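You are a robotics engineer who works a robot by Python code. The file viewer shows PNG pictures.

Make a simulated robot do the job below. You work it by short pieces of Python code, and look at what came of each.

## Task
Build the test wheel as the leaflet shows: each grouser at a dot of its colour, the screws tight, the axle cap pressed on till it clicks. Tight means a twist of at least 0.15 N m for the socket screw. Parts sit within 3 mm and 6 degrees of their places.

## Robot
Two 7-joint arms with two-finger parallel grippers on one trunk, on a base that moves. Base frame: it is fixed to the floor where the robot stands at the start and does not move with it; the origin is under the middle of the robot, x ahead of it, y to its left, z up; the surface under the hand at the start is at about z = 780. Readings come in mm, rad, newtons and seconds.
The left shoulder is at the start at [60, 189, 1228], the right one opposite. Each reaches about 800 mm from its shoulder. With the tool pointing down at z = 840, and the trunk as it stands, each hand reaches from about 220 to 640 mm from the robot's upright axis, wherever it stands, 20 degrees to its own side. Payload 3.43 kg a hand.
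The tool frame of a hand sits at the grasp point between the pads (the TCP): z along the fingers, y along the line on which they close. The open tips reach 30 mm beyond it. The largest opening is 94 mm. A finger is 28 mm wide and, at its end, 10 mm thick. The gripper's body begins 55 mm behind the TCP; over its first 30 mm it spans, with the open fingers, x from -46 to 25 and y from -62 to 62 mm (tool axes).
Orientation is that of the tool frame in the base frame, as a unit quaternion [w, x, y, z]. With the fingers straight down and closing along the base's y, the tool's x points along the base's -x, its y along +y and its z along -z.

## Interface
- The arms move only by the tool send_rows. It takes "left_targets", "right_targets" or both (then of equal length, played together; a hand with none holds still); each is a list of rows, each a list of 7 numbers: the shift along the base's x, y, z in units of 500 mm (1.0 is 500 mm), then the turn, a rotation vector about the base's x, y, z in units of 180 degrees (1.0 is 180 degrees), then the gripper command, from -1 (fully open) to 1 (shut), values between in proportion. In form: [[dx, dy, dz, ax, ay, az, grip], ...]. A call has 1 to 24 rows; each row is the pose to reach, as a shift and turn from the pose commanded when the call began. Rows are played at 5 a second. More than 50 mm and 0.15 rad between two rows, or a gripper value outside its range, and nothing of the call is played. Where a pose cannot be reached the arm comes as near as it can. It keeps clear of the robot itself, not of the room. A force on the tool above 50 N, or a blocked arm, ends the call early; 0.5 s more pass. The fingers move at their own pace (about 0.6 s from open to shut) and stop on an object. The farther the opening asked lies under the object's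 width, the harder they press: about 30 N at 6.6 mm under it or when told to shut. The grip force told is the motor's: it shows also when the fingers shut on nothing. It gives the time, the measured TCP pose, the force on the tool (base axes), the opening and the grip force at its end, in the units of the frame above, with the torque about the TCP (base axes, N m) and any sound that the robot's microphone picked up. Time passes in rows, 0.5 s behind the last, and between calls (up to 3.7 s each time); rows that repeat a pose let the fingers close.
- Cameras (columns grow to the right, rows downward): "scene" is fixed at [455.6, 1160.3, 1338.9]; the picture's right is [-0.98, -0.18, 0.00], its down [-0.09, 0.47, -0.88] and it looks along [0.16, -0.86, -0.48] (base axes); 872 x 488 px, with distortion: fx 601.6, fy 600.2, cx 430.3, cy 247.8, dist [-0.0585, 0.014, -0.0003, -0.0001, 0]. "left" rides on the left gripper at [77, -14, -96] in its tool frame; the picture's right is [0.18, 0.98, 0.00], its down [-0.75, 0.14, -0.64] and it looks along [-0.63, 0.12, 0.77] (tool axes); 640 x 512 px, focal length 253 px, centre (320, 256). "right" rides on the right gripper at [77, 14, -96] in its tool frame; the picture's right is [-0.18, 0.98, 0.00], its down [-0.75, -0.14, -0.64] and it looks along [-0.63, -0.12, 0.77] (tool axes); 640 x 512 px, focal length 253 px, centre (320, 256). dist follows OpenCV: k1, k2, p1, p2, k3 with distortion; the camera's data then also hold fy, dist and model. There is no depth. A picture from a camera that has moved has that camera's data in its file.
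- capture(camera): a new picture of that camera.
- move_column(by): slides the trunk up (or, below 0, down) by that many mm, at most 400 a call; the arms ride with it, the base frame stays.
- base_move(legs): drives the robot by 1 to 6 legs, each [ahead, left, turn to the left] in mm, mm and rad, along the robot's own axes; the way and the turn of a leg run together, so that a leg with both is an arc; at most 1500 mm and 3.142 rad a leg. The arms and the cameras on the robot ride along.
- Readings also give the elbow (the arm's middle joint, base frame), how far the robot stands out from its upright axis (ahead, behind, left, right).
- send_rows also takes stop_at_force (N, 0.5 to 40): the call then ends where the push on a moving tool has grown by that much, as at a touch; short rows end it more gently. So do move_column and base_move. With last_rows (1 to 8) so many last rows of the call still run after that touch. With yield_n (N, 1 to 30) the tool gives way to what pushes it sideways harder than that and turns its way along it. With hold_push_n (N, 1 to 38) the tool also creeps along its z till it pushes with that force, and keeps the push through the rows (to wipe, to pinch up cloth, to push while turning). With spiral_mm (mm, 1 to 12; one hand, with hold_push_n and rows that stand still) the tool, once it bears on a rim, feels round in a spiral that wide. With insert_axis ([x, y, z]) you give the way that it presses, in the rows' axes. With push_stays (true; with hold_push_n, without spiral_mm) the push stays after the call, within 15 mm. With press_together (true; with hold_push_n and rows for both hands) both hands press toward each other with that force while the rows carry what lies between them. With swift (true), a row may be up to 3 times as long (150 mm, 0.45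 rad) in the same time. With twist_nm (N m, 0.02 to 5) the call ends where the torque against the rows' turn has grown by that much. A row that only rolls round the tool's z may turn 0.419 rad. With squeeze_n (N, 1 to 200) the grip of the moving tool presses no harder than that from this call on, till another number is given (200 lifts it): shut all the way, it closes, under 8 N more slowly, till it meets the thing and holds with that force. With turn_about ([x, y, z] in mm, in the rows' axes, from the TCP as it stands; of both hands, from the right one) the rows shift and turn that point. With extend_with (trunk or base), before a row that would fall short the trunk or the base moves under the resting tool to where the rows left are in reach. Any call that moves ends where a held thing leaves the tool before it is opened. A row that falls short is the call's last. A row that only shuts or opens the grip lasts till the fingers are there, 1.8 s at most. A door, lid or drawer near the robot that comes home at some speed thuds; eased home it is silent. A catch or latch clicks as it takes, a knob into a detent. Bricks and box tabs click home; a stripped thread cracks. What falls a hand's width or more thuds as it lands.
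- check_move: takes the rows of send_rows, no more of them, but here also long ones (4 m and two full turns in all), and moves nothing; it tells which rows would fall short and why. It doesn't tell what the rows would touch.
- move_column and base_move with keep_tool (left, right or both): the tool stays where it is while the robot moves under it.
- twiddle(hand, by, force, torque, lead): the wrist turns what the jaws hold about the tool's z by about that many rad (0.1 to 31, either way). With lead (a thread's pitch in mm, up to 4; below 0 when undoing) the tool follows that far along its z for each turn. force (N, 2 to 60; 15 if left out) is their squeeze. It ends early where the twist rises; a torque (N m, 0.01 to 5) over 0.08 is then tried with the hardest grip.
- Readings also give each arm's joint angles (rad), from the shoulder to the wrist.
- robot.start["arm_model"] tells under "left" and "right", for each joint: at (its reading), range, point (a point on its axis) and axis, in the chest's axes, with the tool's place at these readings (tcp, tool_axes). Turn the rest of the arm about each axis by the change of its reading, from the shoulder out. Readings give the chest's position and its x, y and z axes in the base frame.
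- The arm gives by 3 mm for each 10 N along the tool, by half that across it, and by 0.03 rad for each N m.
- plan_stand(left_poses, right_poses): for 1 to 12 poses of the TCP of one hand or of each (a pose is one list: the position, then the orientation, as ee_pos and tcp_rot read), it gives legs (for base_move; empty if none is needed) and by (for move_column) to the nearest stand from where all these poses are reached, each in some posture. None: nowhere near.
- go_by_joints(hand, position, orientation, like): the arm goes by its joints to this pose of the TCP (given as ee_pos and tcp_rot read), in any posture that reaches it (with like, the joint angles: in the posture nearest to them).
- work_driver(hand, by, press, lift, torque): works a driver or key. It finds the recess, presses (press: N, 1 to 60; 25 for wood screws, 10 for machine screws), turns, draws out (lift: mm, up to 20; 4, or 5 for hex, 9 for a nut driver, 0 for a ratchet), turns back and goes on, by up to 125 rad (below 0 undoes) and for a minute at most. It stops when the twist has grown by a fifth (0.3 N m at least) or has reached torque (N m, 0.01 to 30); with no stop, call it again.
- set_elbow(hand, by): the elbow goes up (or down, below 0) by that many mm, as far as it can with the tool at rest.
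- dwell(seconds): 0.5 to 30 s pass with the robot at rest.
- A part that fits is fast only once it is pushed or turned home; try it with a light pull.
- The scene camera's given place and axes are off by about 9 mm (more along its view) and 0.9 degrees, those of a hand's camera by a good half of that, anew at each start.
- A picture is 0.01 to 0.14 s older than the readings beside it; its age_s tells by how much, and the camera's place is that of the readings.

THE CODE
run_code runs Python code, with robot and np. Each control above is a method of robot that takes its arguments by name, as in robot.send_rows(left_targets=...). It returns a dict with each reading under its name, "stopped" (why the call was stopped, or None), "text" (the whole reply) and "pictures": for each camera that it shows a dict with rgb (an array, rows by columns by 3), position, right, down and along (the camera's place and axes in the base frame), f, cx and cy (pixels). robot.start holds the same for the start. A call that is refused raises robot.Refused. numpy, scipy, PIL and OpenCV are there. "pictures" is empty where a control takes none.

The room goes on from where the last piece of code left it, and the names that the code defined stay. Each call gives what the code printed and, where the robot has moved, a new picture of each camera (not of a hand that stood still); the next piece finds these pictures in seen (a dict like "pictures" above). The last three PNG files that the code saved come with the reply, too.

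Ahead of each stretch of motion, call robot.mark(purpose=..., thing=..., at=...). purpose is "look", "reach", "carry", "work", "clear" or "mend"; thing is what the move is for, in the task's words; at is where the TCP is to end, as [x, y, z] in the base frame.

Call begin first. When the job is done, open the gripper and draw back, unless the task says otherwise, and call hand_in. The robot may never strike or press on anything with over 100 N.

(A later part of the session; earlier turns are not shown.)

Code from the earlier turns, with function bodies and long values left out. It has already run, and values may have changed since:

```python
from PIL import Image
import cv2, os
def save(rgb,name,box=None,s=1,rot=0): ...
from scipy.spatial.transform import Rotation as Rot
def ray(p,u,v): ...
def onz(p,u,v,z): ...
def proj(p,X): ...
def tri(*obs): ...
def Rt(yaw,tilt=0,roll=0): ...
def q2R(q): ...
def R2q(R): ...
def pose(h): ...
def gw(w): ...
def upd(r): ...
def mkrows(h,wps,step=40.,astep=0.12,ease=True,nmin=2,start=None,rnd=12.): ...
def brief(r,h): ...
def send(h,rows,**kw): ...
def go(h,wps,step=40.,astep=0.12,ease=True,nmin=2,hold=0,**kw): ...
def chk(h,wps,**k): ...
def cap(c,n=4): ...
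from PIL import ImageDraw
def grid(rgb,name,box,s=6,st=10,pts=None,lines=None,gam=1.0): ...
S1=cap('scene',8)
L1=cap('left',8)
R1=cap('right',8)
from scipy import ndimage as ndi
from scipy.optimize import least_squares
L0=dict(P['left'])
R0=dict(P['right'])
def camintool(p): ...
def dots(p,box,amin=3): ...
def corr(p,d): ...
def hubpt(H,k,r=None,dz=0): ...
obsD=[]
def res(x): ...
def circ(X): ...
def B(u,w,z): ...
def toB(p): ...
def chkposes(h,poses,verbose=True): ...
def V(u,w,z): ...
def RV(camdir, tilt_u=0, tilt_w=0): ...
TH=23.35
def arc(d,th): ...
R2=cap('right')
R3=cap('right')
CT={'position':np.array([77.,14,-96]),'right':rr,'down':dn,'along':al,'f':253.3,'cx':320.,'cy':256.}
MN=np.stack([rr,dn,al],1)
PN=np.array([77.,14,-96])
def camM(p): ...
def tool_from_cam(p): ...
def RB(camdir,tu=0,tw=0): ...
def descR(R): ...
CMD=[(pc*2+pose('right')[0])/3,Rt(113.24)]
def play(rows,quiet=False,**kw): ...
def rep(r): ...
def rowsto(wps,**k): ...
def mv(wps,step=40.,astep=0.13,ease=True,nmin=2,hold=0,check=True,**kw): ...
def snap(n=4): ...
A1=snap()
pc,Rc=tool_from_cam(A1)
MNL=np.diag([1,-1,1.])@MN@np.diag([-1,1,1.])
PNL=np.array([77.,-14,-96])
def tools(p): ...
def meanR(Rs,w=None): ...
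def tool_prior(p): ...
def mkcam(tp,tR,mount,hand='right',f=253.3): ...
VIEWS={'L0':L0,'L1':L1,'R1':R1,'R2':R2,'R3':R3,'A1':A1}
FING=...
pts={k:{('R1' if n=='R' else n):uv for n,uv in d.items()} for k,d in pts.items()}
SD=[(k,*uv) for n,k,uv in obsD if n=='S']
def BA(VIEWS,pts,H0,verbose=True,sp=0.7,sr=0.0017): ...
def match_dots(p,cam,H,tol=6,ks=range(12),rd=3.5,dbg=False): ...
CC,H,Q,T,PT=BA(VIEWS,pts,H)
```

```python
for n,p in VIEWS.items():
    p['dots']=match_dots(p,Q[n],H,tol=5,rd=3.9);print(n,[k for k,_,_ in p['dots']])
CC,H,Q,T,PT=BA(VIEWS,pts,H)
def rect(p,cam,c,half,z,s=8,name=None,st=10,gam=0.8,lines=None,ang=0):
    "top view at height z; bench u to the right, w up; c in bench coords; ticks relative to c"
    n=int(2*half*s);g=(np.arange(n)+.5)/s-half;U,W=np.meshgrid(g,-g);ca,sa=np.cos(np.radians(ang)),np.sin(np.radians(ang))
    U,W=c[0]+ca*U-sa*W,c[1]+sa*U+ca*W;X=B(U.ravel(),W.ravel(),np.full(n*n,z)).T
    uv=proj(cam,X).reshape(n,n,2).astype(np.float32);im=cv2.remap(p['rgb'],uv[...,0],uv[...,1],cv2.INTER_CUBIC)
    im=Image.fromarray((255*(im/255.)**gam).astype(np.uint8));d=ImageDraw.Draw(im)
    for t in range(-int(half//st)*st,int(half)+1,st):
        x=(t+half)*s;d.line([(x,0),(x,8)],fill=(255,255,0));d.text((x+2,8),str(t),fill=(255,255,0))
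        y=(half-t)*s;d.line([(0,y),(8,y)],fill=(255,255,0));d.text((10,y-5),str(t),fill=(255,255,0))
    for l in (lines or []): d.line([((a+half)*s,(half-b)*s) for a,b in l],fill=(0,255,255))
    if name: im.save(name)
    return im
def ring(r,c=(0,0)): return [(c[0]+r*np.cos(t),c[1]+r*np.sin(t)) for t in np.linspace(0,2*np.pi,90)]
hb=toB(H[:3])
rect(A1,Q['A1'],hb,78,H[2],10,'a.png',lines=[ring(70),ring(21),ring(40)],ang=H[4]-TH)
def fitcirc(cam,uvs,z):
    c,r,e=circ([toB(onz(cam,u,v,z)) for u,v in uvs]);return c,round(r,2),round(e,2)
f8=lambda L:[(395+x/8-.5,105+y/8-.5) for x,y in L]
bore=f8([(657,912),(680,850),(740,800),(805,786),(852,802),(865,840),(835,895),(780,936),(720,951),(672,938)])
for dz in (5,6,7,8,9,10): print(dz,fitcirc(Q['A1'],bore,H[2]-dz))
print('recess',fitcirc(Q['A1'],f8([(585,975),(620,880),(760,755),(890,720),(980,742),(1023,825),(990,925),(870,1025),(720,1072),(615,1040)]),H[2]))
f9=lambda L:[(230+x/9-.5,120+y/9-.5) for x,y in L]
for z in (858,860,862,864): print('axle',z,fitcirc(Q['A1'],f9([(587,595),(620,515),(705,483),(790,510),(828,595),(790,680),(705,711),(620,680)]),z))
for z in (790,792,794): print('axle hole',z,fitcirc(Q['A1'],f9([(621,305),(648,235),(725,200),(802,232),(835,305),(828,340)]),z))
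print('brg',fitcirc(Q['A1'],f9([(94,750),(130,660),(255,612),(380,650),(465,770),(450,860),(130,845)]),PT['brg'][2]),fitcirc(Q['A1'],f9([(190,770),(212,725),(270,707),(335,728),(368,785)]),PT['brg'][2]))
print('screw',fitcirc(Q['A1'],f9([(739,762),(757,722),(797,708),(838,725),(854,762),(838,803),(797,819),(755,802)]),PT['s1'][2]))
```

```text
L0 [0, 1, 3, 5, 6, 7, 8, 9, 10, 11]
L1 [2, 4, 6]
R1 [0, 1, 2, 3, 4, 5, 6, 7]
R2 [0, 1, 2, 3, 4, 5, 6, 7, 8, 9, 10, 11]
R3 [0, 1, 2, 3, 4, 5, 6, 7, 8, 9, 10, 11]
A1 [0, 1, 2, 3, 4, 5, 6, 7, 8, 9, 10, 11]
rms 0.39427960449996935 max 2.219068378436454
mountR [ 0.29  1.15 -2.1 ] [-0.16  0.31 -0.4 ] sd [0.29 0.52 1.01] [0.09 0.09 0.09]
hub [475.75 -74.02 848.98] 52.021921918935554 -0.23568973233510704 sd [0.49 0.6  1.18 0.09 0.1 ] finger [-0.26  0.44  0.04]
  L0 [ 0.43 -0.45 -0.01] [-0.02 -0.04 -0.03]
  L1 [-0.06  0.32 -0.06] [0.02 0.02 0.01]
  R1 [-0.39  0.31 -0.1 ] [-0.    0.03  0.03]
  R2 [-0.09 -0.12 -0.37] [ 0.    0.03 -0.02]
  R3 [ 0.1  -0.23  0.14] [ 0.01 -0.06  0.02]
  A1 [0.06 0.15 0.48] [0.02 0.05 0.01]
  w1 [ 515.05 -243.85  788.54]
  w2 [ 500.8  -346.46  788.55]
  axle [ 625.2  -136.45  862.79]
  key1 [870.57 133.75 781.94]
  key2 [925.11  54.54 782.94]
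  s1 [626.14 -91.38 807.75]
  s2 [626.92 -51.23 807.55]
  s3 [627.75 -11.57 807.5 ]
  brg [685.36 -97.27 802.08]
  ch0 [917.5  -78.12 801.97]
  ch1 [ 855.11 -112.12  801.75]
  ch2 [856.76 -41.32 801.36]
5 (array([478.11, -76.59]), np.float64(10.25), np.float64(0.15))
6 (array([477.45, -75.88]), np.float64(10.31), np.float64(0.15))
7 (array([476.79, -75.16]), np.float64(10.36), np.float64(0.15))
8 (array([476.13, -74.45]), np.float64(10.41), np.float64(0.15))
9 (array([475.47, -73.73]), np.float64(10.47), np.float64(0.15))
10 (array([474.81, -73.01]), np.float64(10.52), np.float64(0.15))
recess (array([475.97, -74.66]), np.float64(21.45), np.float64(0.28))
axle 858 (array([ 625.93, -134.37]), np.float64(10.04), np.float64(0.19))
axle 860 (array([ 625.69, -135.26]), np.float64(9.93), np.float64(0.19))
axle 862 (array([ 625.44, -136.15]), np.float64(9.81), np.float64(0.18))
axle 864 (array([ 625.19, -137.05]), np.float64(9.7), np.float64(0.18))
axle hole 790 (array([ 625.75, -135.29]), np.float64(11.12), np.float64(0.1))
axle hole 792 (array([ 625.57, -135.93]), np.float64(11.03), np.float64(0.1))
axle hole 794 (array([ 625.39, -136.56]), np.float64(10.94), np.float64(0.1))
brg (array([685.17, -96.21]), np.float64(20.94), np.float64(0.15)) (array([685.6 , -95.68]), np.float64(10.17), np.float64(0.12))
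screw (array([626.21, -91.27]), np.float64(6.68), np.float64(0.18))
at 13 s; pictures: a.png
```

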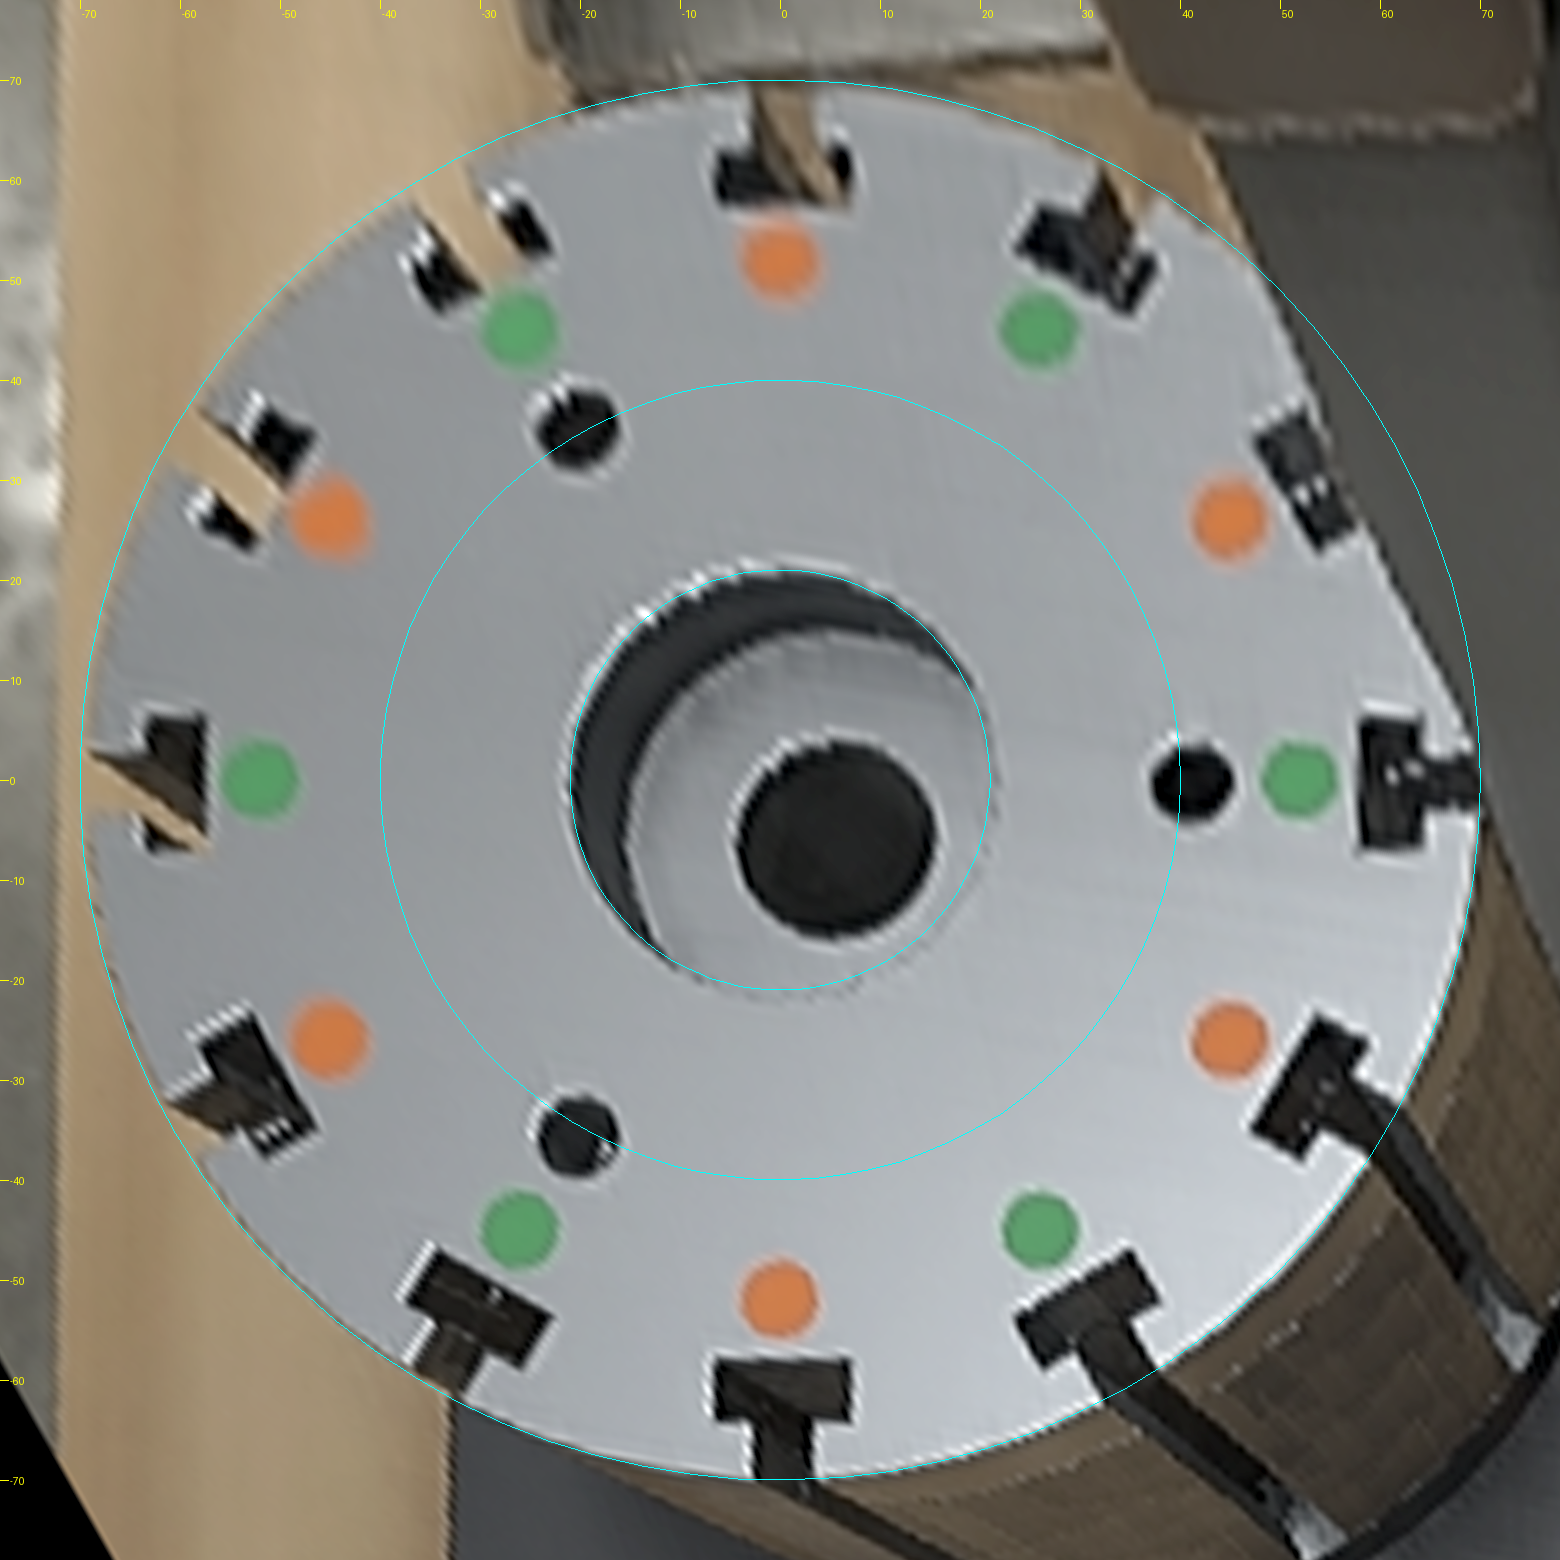

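```python
print(toB(T['A1'][0]),descR(T['A1'][1]))
CMD[0],CMD[1]=T['A1'][0].copy(),T['A1'][1].copy()
AX=(625.4,-136.2)
r=mv([(B(*AX,905),RB(270),gw(40)),(B(*AX,877.5),RB(270),gw(34))],step=18)
A2=snap()
cam=mkcam(CMD[0],CMD[1],CC[1])
def circ3(c,r,z,n=60): return np.array([B(c[0]+r*np.cos(t),c[1]+r*np.sin(t),z) for t in np.linspace(0,2*np.pi,n)])
grid(A2['rgb'],'a.png',(240,130,400,290),8,lines=[proj(cam,circ3(AX,10,861.5)),proj(cam,circ3(AX,11,793))])
print(match_dots(A2,cam,H,rd=3.9))
```

```text
[ 617.77 -135.95  936.36] [270.25  -0.19  -0.11]
t 15.1 cmd [ 625.4 -136.2  877.5] [270.   0.  -0.] | read [ 624.71 -137.89  875.8 ] [269.75   0.     0.41] | cam [ 624.71 -137.89  875.8 ] [269.75   0.     0.41]
   F [-0.16 -0.37  0.  ] T [-0.02  0.03  0.  ] w 34.1 gf 0.1 q [1.026, 0.794, 0.534, 1.658, 0.031, 0.152, -1.056] chest z 1228.2 stopped None
[(0, np.float64(472.5723527716348), np.float64(273.8038894076217)), (3, np.float64(527.0243128665343), np.float64(311.2796603555068)), (4, np.float64(566.5647308878696), np.float64(302.08903085035683)), (5, np.float64(607.4902896553197), np.float64(282.38528241105666)), (9, np.float64(594.4514045526693), np.float64(194.18301837277582)), (10, np.float64(537.4515956548831), np.float64(212.5688881350308)), (11, np.float64(493.1293260397661), np.float64(243.23853632892147))]
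at 15 s; pictures: scene, right, a.png
```

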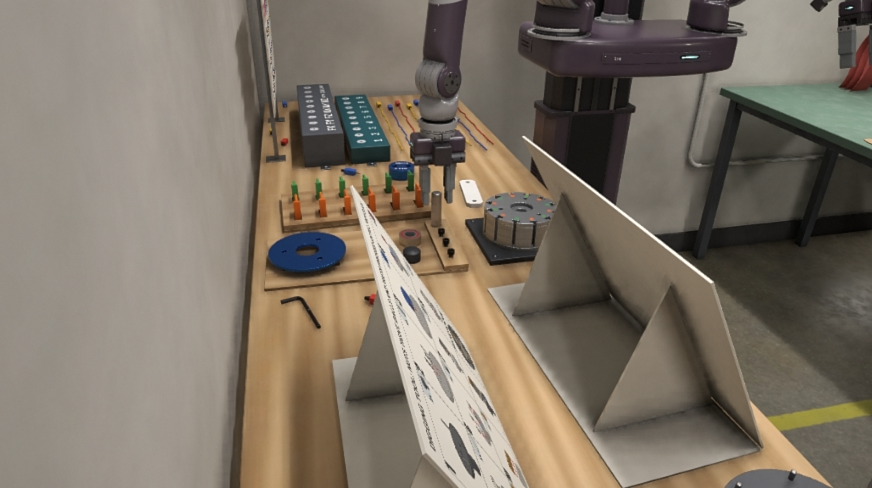

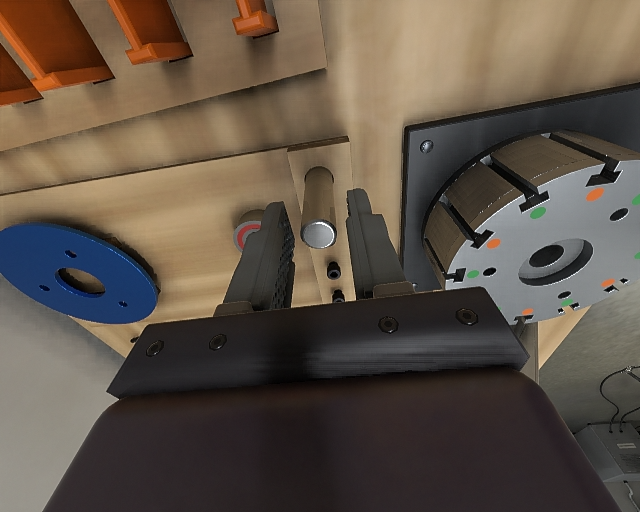

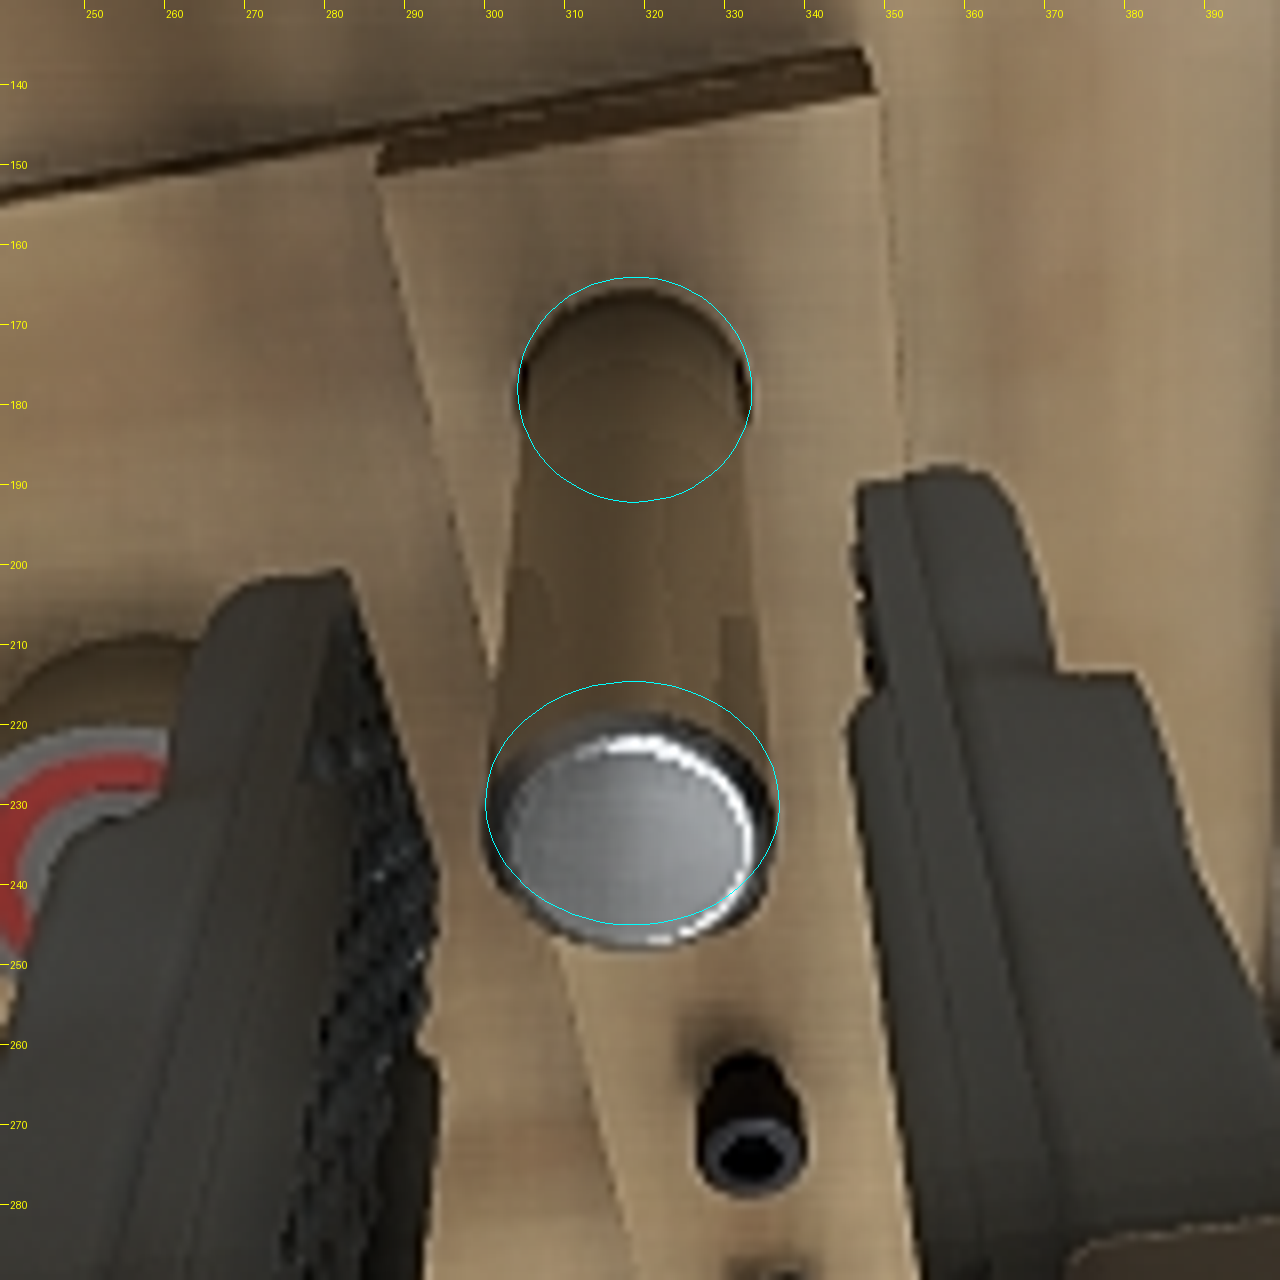

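```python
A2['dots']=match_dots(A2,cam,H,rd=3.9);VIEWS['A2']=A2
FING+=[(34.1,(1,1),(346.5,189.8)),(34.1,(1,-1),(282.7,200.6))]
pts['axle']['A2']=(318.3,234.8);pts['s1']['A2']=(333.4,273.7)
CC,H,Q,T,PT=BA(VIEWS,pts,H)
print(toB(T['A2'][0]),descR(T['A2'][1]))
r=play([[0,0,0,0,0,0,1.0]])
A3=snap()
```

```text
rms 3.2074736992811212 max 53.95153505079975
mountR [ 0.38  1.25 -2.73] [-0.18  0.29 -0.39] sd [0.25 0.5  0.96] [0.07 0.08 0.08]
hub [475.68 -74.23 849.58] 52.026056911928656 -0.2586174308142759 sd [0.39 0.52 1.07 0.08 0.09] finger [-0.13  0.73  0.08]
  L0 [ 0.39 -0.46  0.  ] [-0.02 -0.04 -0.04]
  L1 [-0.03  0.34 -0.05] [0.03 0.01 0.01]
  R1 [-0.34  0.15 -0.09] [-0.01  0.02  0.02]
  R2 [-0.11 -0.05 -0.36] [ 0.    0.04 -0.02]
  R3 [ 0.05 -0.21  0.13] [ 0.02 -0.06  0.03]
  A1 [0.03 0.24 0.48] [0.02 0.05 0.02]
  A2 [ 0.08  0.   -0.02] [-0.01 -0.   -0.02]
  w1 [ 514.89 -244.02  789.33]
  w2 [ 500.61 -346.6   789.37]
  axle [ 625.15 -136.66  863.67]
  key1 [869.99 133.02 782.97]
  key2 [924.4   53.86 784.06]
  s1 [624.28 -90.93 810.79]
  s2 [626.74 -51.5  808.35]
  s3 [627.57 -11.87 808.3 ]
  brg [685.08 -97.64 803.06]
  ch0 [916.7  -78.61 803.13]
  ch1 [ 854.43 -112.54  802.89]
  ch2 [856.13 -41.86 802.46]
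[ 625.   -137.42  876.68] [269.79   0.01   0.34]
t 15.6 cmd [ 625.4 -136.2  877.5] [270.   0.  -0.] | read [ 624.42 -138.31  875.9 ] [269.75   0.32   0.35] | cam [ 624.42 -138.31  875.9 ] [269.75   0.32   0.35]
   F [ 0.    0.76 -1.  ] T [ 0.01 -0.03  0.04] w 19.2 gf 30.1 q [1.025, 0.792, 0.534, 1.663, 0.007, 0.145, -1.028] chest z 1228.2 stopped None
at 16 s; pictures: scene, right
```

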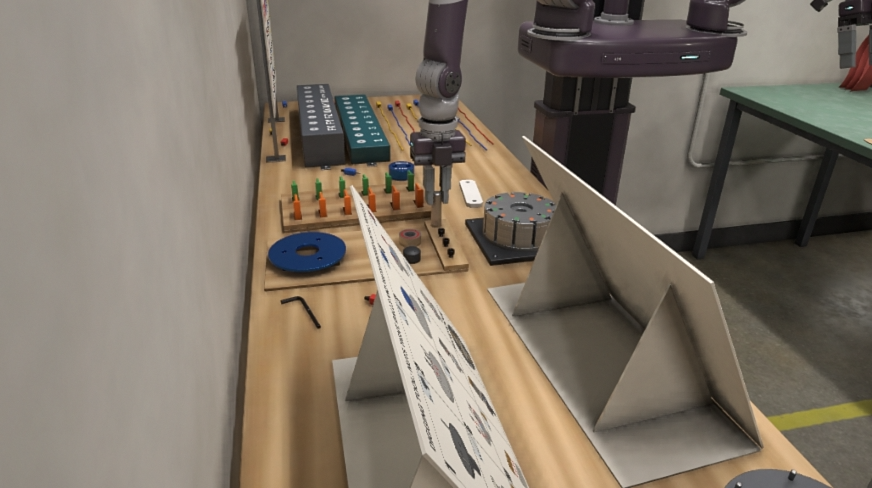

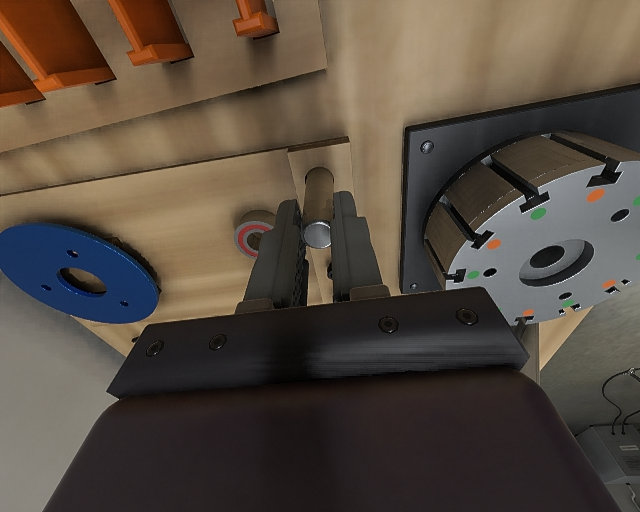

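```python
pts['s1'].pop('A2');pts['s2']['A2']=(333.4,273.7)
CC,H,Q,T,PT=BA(VIEWS,pts,H);hb=toB(H[:3])
robot.mark(purpose="carry",thing="axle",at=B(hb[0],hb[1],892).tolist())
r=mv([(B(625.4,-136.2,908),),(B(605,-128,952),),(B(560,-109,964),),(B(hb[0],hb[1]-1.0,955),)],step=28)
A4=snap();grid(A4['rgb'],'a.png',(200,40,440,260),6)
```

```text
rms 0.39924927017508705 max 2.3403216359342016
mountR [ 0.39  1.24 -2.69] [-0.17  0.29 -0.39] sd [0.25 0.5  0.96] [0.07 0.08 0.08]
hub [475.68 -74.25 849.56] 52.023402425492534 -0.2548031556131747 sd [0.39 0.52 1.07 0.08 0.09] finger [-0.13  0.72  0.09]
  L0 [ 0.39 -0.46  0.  ] [-0.02 -0.04 -0.03]
  L1 [-0.03  0.33 -0.05] [0.02 0.01 0.01]
  R1 [-0.33  0.14 -0.08] [-0.01  0.02  0.02]
  R2 [-0.1  -0.08 -0.38] [ 0.    0.04 -0.02]
  R3 [ 0.08 -0.19  0.13] [ 0.01 -0.06  0.02]
  A1 [0.06 0.15 0.56] [0.01 0.05 0.01]
  A2 [-0.    0.1  -0.09] [ 0.    0.   -0.01]
  w1 [ 514.95 -244.11  789.17]
  w2 [ 500.68 -346.73  789.2 ]
  axle [ 625.13 -136.64  863.63]
  key1 [870.58 133.29 782.49]
  key2 [925.1   54.07 783.54]
  s1 [626.08 -91.64 808.36]
  s2 [626.91 -51.42 808.24]
  s3 [627.71 -11.83 808.12]
  brg [685.3  -97.56 802.72]
  ch0 [917.44 -78.46 802.67]
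  ch1 [ 855.04 -112.45  802.43]
  ch2 [856.71 -41.65 802.04]
t 18.6 cmd [475.68 -75.25 955.  ] [270.   0.  -0.] | read [475.77 -77.95 953.3 ] [269.75   0.23   0.28] | cam [475.77 -77.95 953.3 ] [269.75   0.23   0.28]
   F [-0.84  0.58 -1.4 ] T [-0.03 -0.03 -0.04] w 19.2 gf 29.6 q [0.557, 0.436, 0.593, 2.0, -0.012, 0.106, -0.541] chest z 1227.8 stopped None
at 19 s; pictures: scene, right, a.png
```

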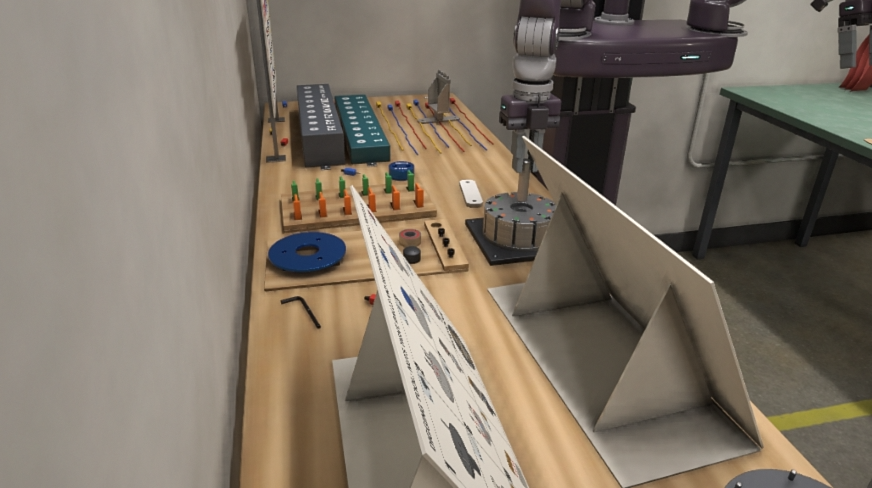

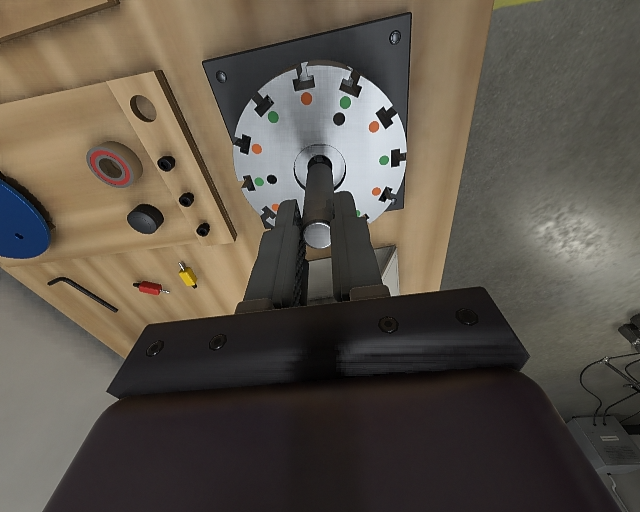

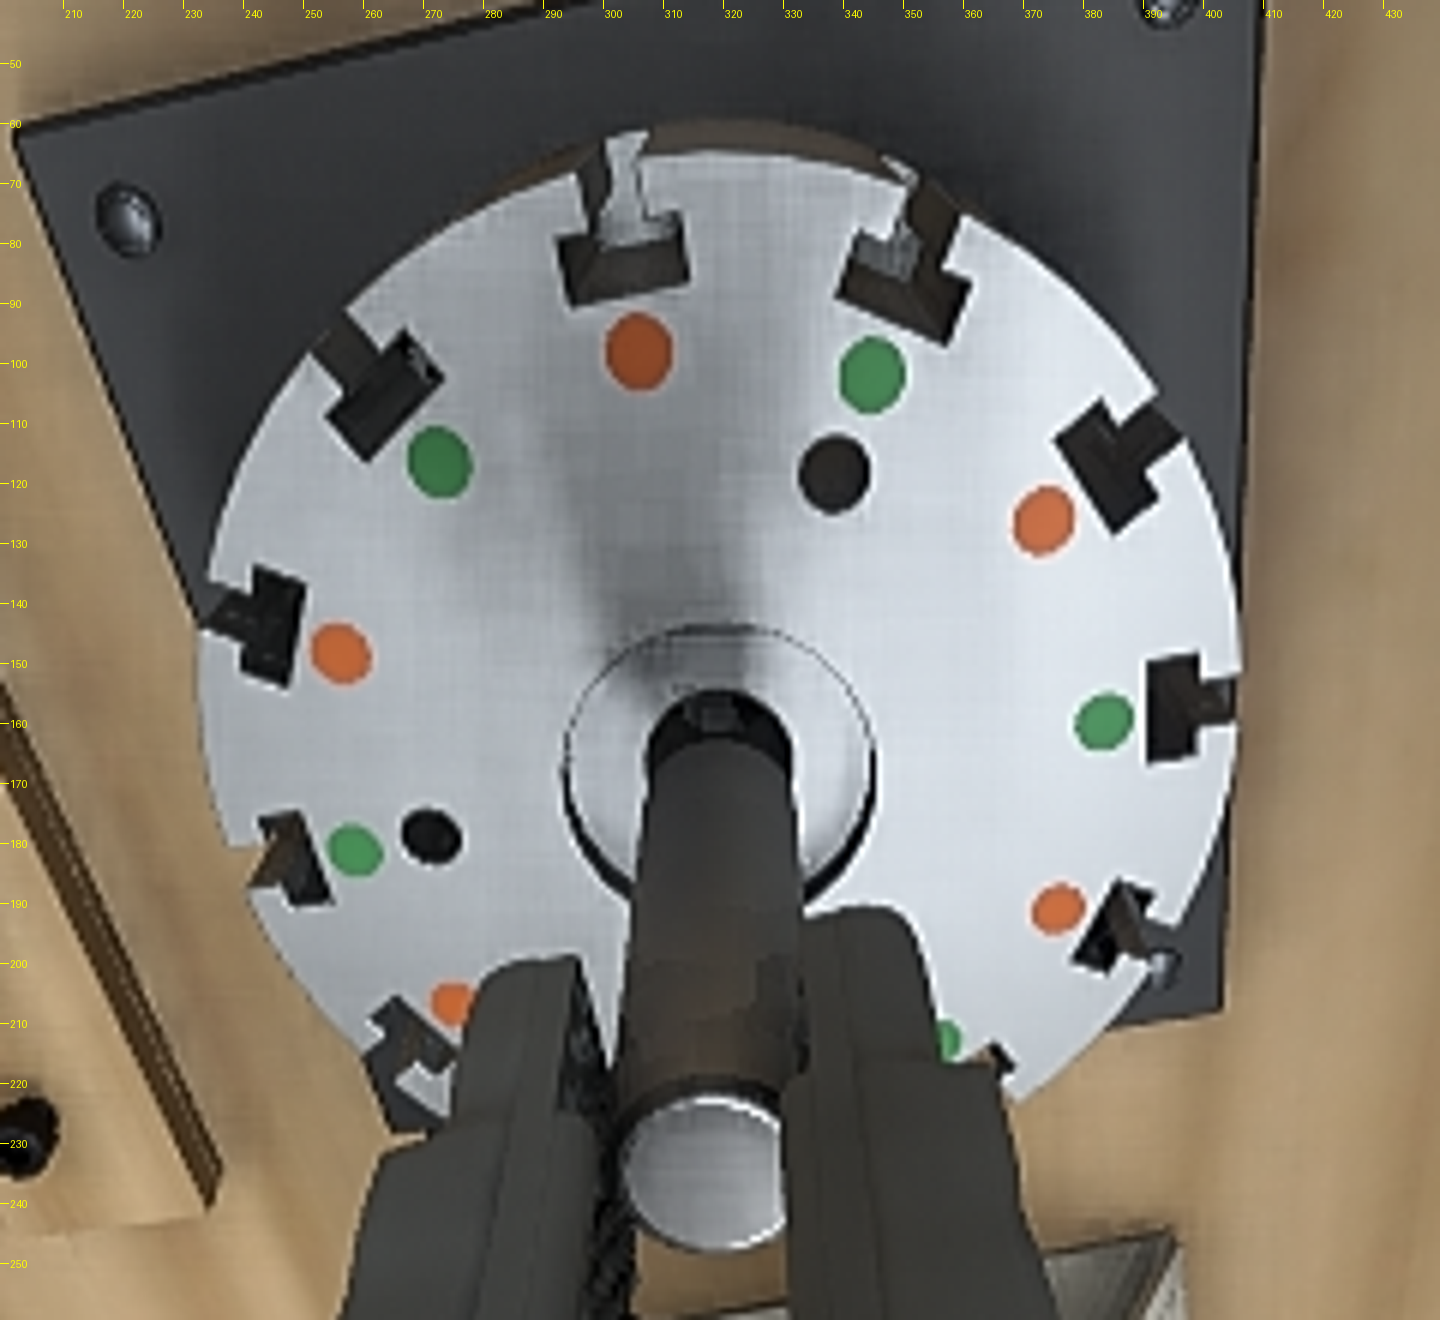

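```python
def addview(n,p,ks=range(12)):
    p['dots']=match_dots(p,mkcam(*tool_prior(p),CC[1]),H,tol=6,rd=3.9,ks=ks);VIEWS[n]=p;print(n,[k for k,_,_ in p['dots']])
addview('A4',A4,ks=[0,5,6,7,8,9,10,11])
CC,H,Q,T,PT=BA(VIEWS,pts,H);hb=toB(H[:3])
print('tool',toB(T['A4'][0]),descR(T['A4'][1]))
ct=mkcam(np.zeros(3),np.eye(3),CC[1])
f6=lambda L:[(200+x/6-.5,40+y/6-.5) for x,y in L]
bot=f6([(652,785),(672,752),(718,737),(764,752),(788,785)])
for z in (90,92,94,96,98):
    X=np.array([onz(ct,u,v,z) for u,v in bot])[:,:2]
    c=least_squares(lambda c:np.linalg.norm(X-c,axis=1)-10,[0,0]).x
    w=T['A4'][0]+T['A4'][1]@np.r_[c,z];print(z,c,circ(X),toB(w)-hb)
top=f6([(622,1172),(650,1115),(715,1093),(770,1107),(765,1235),(715,1250),(650,1228)])
for z in (12,13,14,15): print(z,circ([onz(ct,u,v,z) for u,v in top]))
grid(A4['rgb'],'a.png',(285,140,355,255),14,gam=0.6,lines=[proj(ct,np.array([(-1+10*np.cos(t),10*np.sin(t),z) for t in np.linspace(0,2*np.pi,60)])) for z in (14.5,93)])
```

```text
A4 [0, 5, 6, 7, 8, 9, 10, 11]
rms 0.38909534555646075 max 2.3528269708163982
mountR [ 0.39  1.24 -2.62] [-0.17  0.29 -0.39] sd [0.24 0.5  0.95] [0.07 0.08 0.08]
hub [475.69 -74.33 849.58] 52.021453127003035 -0.25762255674188594 sd [0.36 0.5  1.04 0.08 0.09] finger [-0.14  0.71  0.09]
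  L0 [ 0.39 -0.46  0.  ] [-0.02 -0.04 -0.03]
  L1 [-0.03  0.33 -0.05] [0.02 0.01 0.01]
  R1 [-0.33  0.11 -0.05] [-0.01  0.02  0.02]
  R2 [-0.09 -0.13 -0.35] [-0.    0.03 -0.02]
  R3 [ 0.09 -0.25  0.16] [ 0.01 -0.06  0.02]
  A1 [0.05 0.04 0.63] [0.01 0.05 0.02]
  A2 [-0.02 -0.01 -0.03] [ 0.    0.01 -0.01]
  A4 [ 0.01  0.37 -0.2 ] [0.01 0.   0.  ]
  w1 [ 514.94 -244.16  789.22]
  w2 [ 500.66 -346.77  789.25]
  axle [ 625.11 -136.72  863.65]
  key1 [870.56 133.17 782.51]
  key2 [925.07  53.96 783.56]
  s1 [626.07 -91.73 808.4 ]
  s2 [626.9  -51.51 808.28]
  s3 [627.7  -11.93 808.15]
  brg [685.28 -97.65 802.75]
  ch0 [917.39 -78.55 802.69]
  ch1 [ 855.01 -112.54  802.46]
  ch2 [856.68 -41.75 802.06]
tool [475.15 -76.84 954.21] [269.8    0.29   0.23]
90 [0.08 0.46] (array([1.22, 0.66]), np.float64(9.129011114262463), np.float64(0.09886906159421145)) [-0.54 -2.22 14.63]
92 [-0.61  0.33] (array([0.41, 0.51]), np.float64(9.225712986720396), np.float64(0.09991636269447453)) [-0.41 -1.53 12.63]
94 [-1.29  0.21] (array([-0.4 ,  0.36]), np.float64(9.322414859178338), np.float64(0.10096366379474274)) [-0.27 -0.84 10.63]
96 [-1.97  0.08] (array([-1.21,  0.22]), np.float64(9.41911673163626), np.float64(0.10201096489501006)) [-0.13 -0.15  8.64]
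98 [-2.66 -0.04] (array([-2.02,  0.07]), np.float64(9.515818604094202), np.float64(0.10305826599527289)) [0.   0.54 6.64]
12 (array([-0.32,  0.09]), np.float64(8.476602698939546), np.float64(0.12491838673997287))
13 (array([-1.02, -0.04]), np.float64(8.553101273455402), np.float64(0.12604573443524972))
14 (array([-1.73, -0.17]), np.float64(8.629599847971262), np.float64(0.12717308213052883))
15 (array([-2.43, -0.3 ]), np.float64(8.706098422487127), np.float64(0.12830042982580317))
at 19 s; pictures: a.png
```

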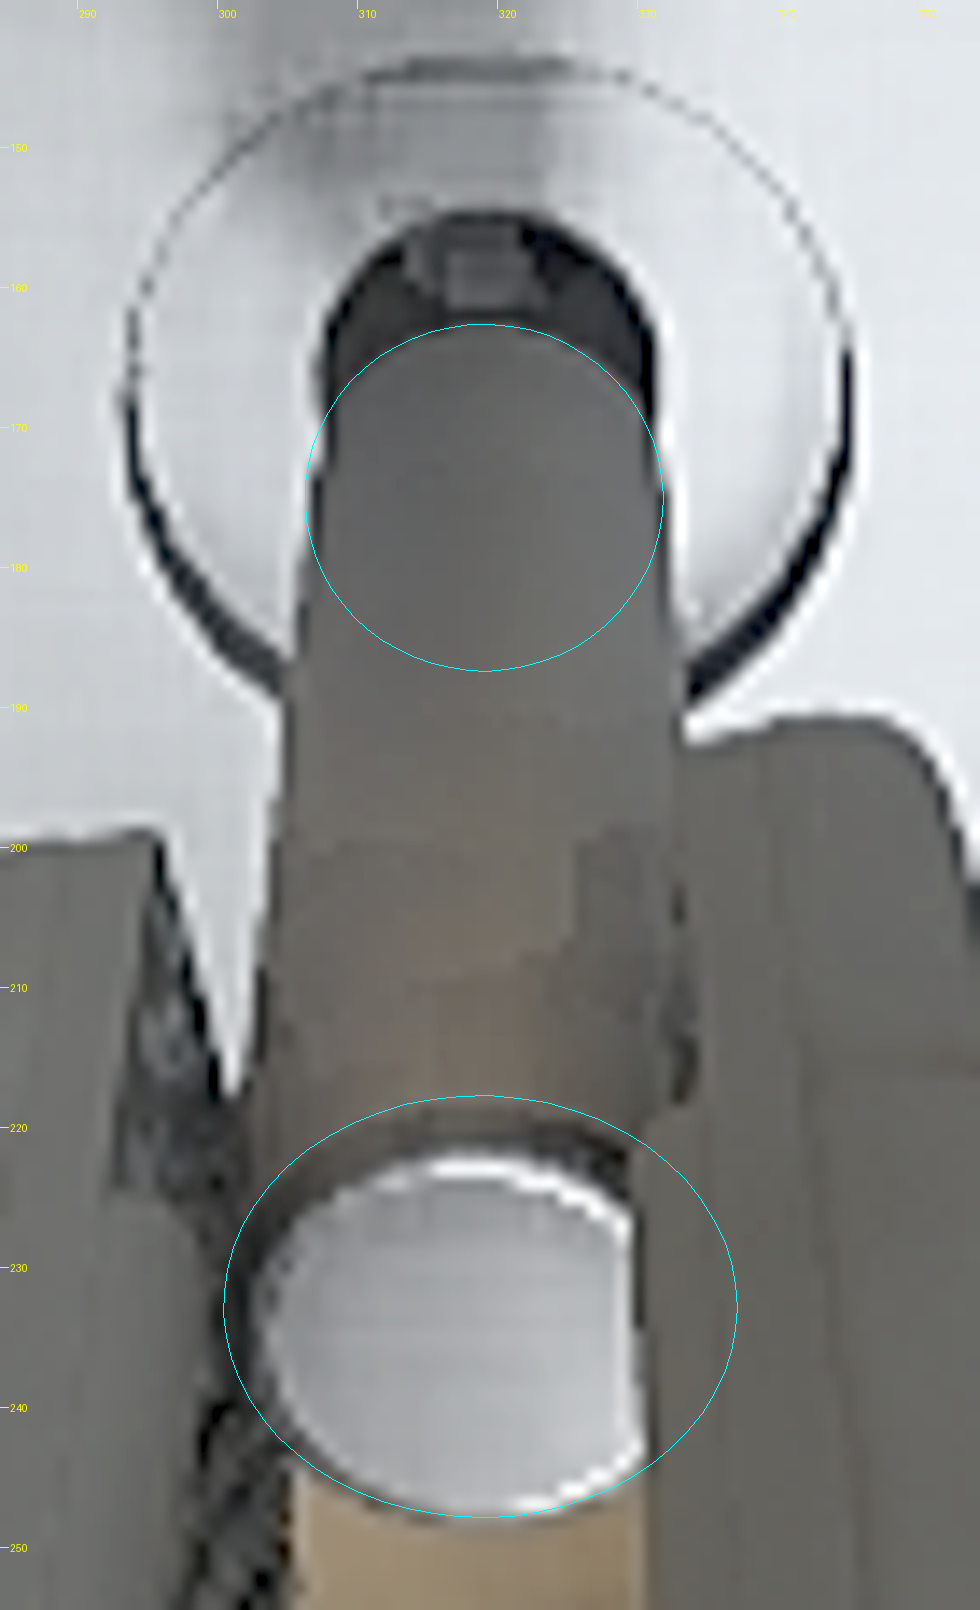

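```python
CMD[0],CMD[1]=T['A4'][0].copy(),T['A4'][1].copy()
def pnp(p,extra=None,sp=0.6,sr=0.0015,ks=range(12),verbose=True,tol=5):
    tp0,tR0=tool_prior(p);d=np.array(match_dots(p,mkcam(tp0,tR0,CC[1]),H,tol=tol,rd=3.9,ks=ks));p['dots']=[tuple(x) for x in d]
    def f(e):
        cam=mkcam(tp0+e[:3],Rot.from_rotvec(e[3:]).as_matrix()@tR0,CC[1]);r=[e[:3]/sp,e[3:]/sr]
        if len(d): r.append(((proj(cam,hubpt(H,d[:,0]))-d[:,1:])/0.2).ravel())
        return np.concatenate(r)
    s=least_squares(f,np.zeros(6),loss='soft_l1',x_scale=[1,1,1,.003,.003,.003]);e=s.x
    tp,tR=tp0+e[:3],Rot.from_rotvec(e[3:]).as_matrix()@tR0;p['T']=(tp,tR);p['cam']=mkcam(tp,tR,CC[1])
    if verbose: print('pnp',[int(k) for k in d[:,0]] if len(d) else [],toB(tp),descR(tR),'shift',toB(e[:3]),'res px %.2f'%(np.abs(s.fun[6:]).max()*.2 if len(d) else 0))
    return tp,tR
r=mv([(B(hb[0],hb[1]-1.1,942),RB(270)),(B(hb[0],hb[1]-1.1,882),RB(270))],step=5,ease=False,stop_at_force=10)
A5=snap();tp,tR=pnp(A5);print('axle bottom',toB(tp+tR@[-1.1,0,93.2])-hb)
```

```text
t 22.2 cmd [475.69 -75.43 882.  ] [270.   0.   0.] | read [475.69 -74.11 890.1 ] [269.81   0.25  -0.38] | cam [475.69 -74.11 890.1 ] [269.81   0.25  -0.38]
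   F [ 0.42  1.23 -0.1 ] T [0.04 0.02 0.01] w 19.2 gf 29.9 q [0.55, 0.543, 0.782, 1.777, -0.126, 0.042, -0.422] chest z 1224.2 stopped stopped in row 15 (right hand): the force on the tool changed by as much as was asked; the commanded pose now lies on the row's line, as far along as the tool got
  >> stopped in row 15 (right hand): the force on the tool changed by as much as was asked; the commanded pose now lies on the row's line, as far along as the tool got
pnp [0, 5, 6, 7, 8, 9, 10, 11] [475.49 -74.25 890.93] [269.81   0.18  -0.4 ] shift [ 0.13 -0.28  0.68] res px 0.06
axle bottom [  0.1    0.53 -51.86]
at 22 s; pictures: scene, right
```

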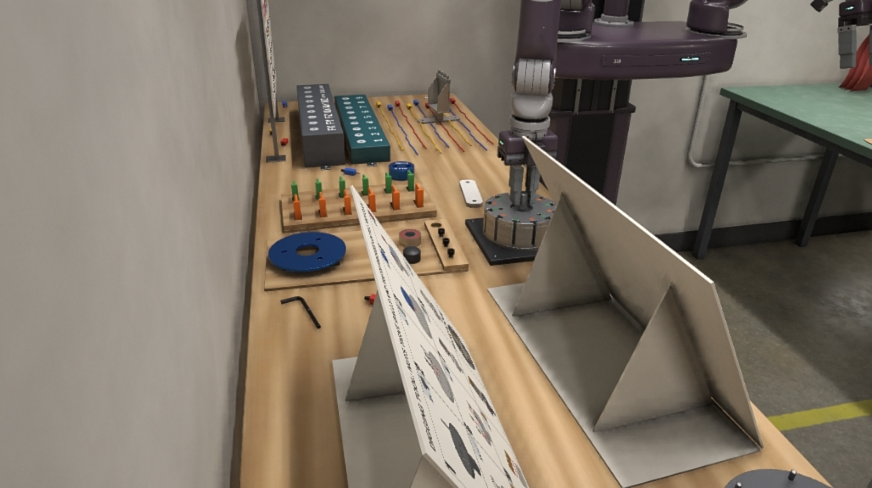

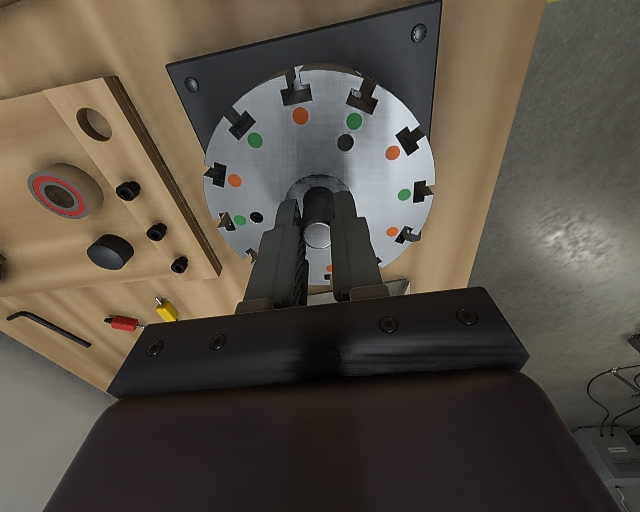

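```python
CMD[0],CMD[1]=tp.copy(),RB(270)
robot.mark(purpose="work",thing="axle",at=tp.tolist())
r=play([[0,0,0,0,0,0,1.0]]*5,hold_push_n=18)
A6=snap();tp,tR=pnp(A6);print('axle bottom',toB(tp+tR@[-1.1,0,93.2])-hb)
grid(A6['rgb'],'a.png',(285,140,355,255),12,gam=0.6,lines=[proj(ct,np.array([(-1+10*np.cos(t),10*np.sin(t),z) for t in np.linspace(0,2*np.pi,60)])) for z in (14.5,)])
```

```text
t 23.4 cmd [475.49 -74.25 890.93] [270.   0.   0.] | read [474.71 -75.86 890.3 ] [269.81   0.35   0.09] | cam [474.71 -75.86 890.3 ] [269.81   0.35   0.09]
   F [-1.14  0.38 17.3 ] T [0.04 0.11 0.03] w 19.2 gf 29.8 q [0.555, 0.559, 0.763, 1.791, -0.108, 0.028, -0.442] chest z 1225.2 stopped None
pnp [0, 5, 6, 7, 8, 9, 10, 11] [475.41 -75.16 890.82] [269.78   0.28   0.03] shift [0.17 0.19 0.58] res px 0.05
axle bottom [  0.17   0.32 -51.96]
at 23 s; pictures: scene, a.png
```

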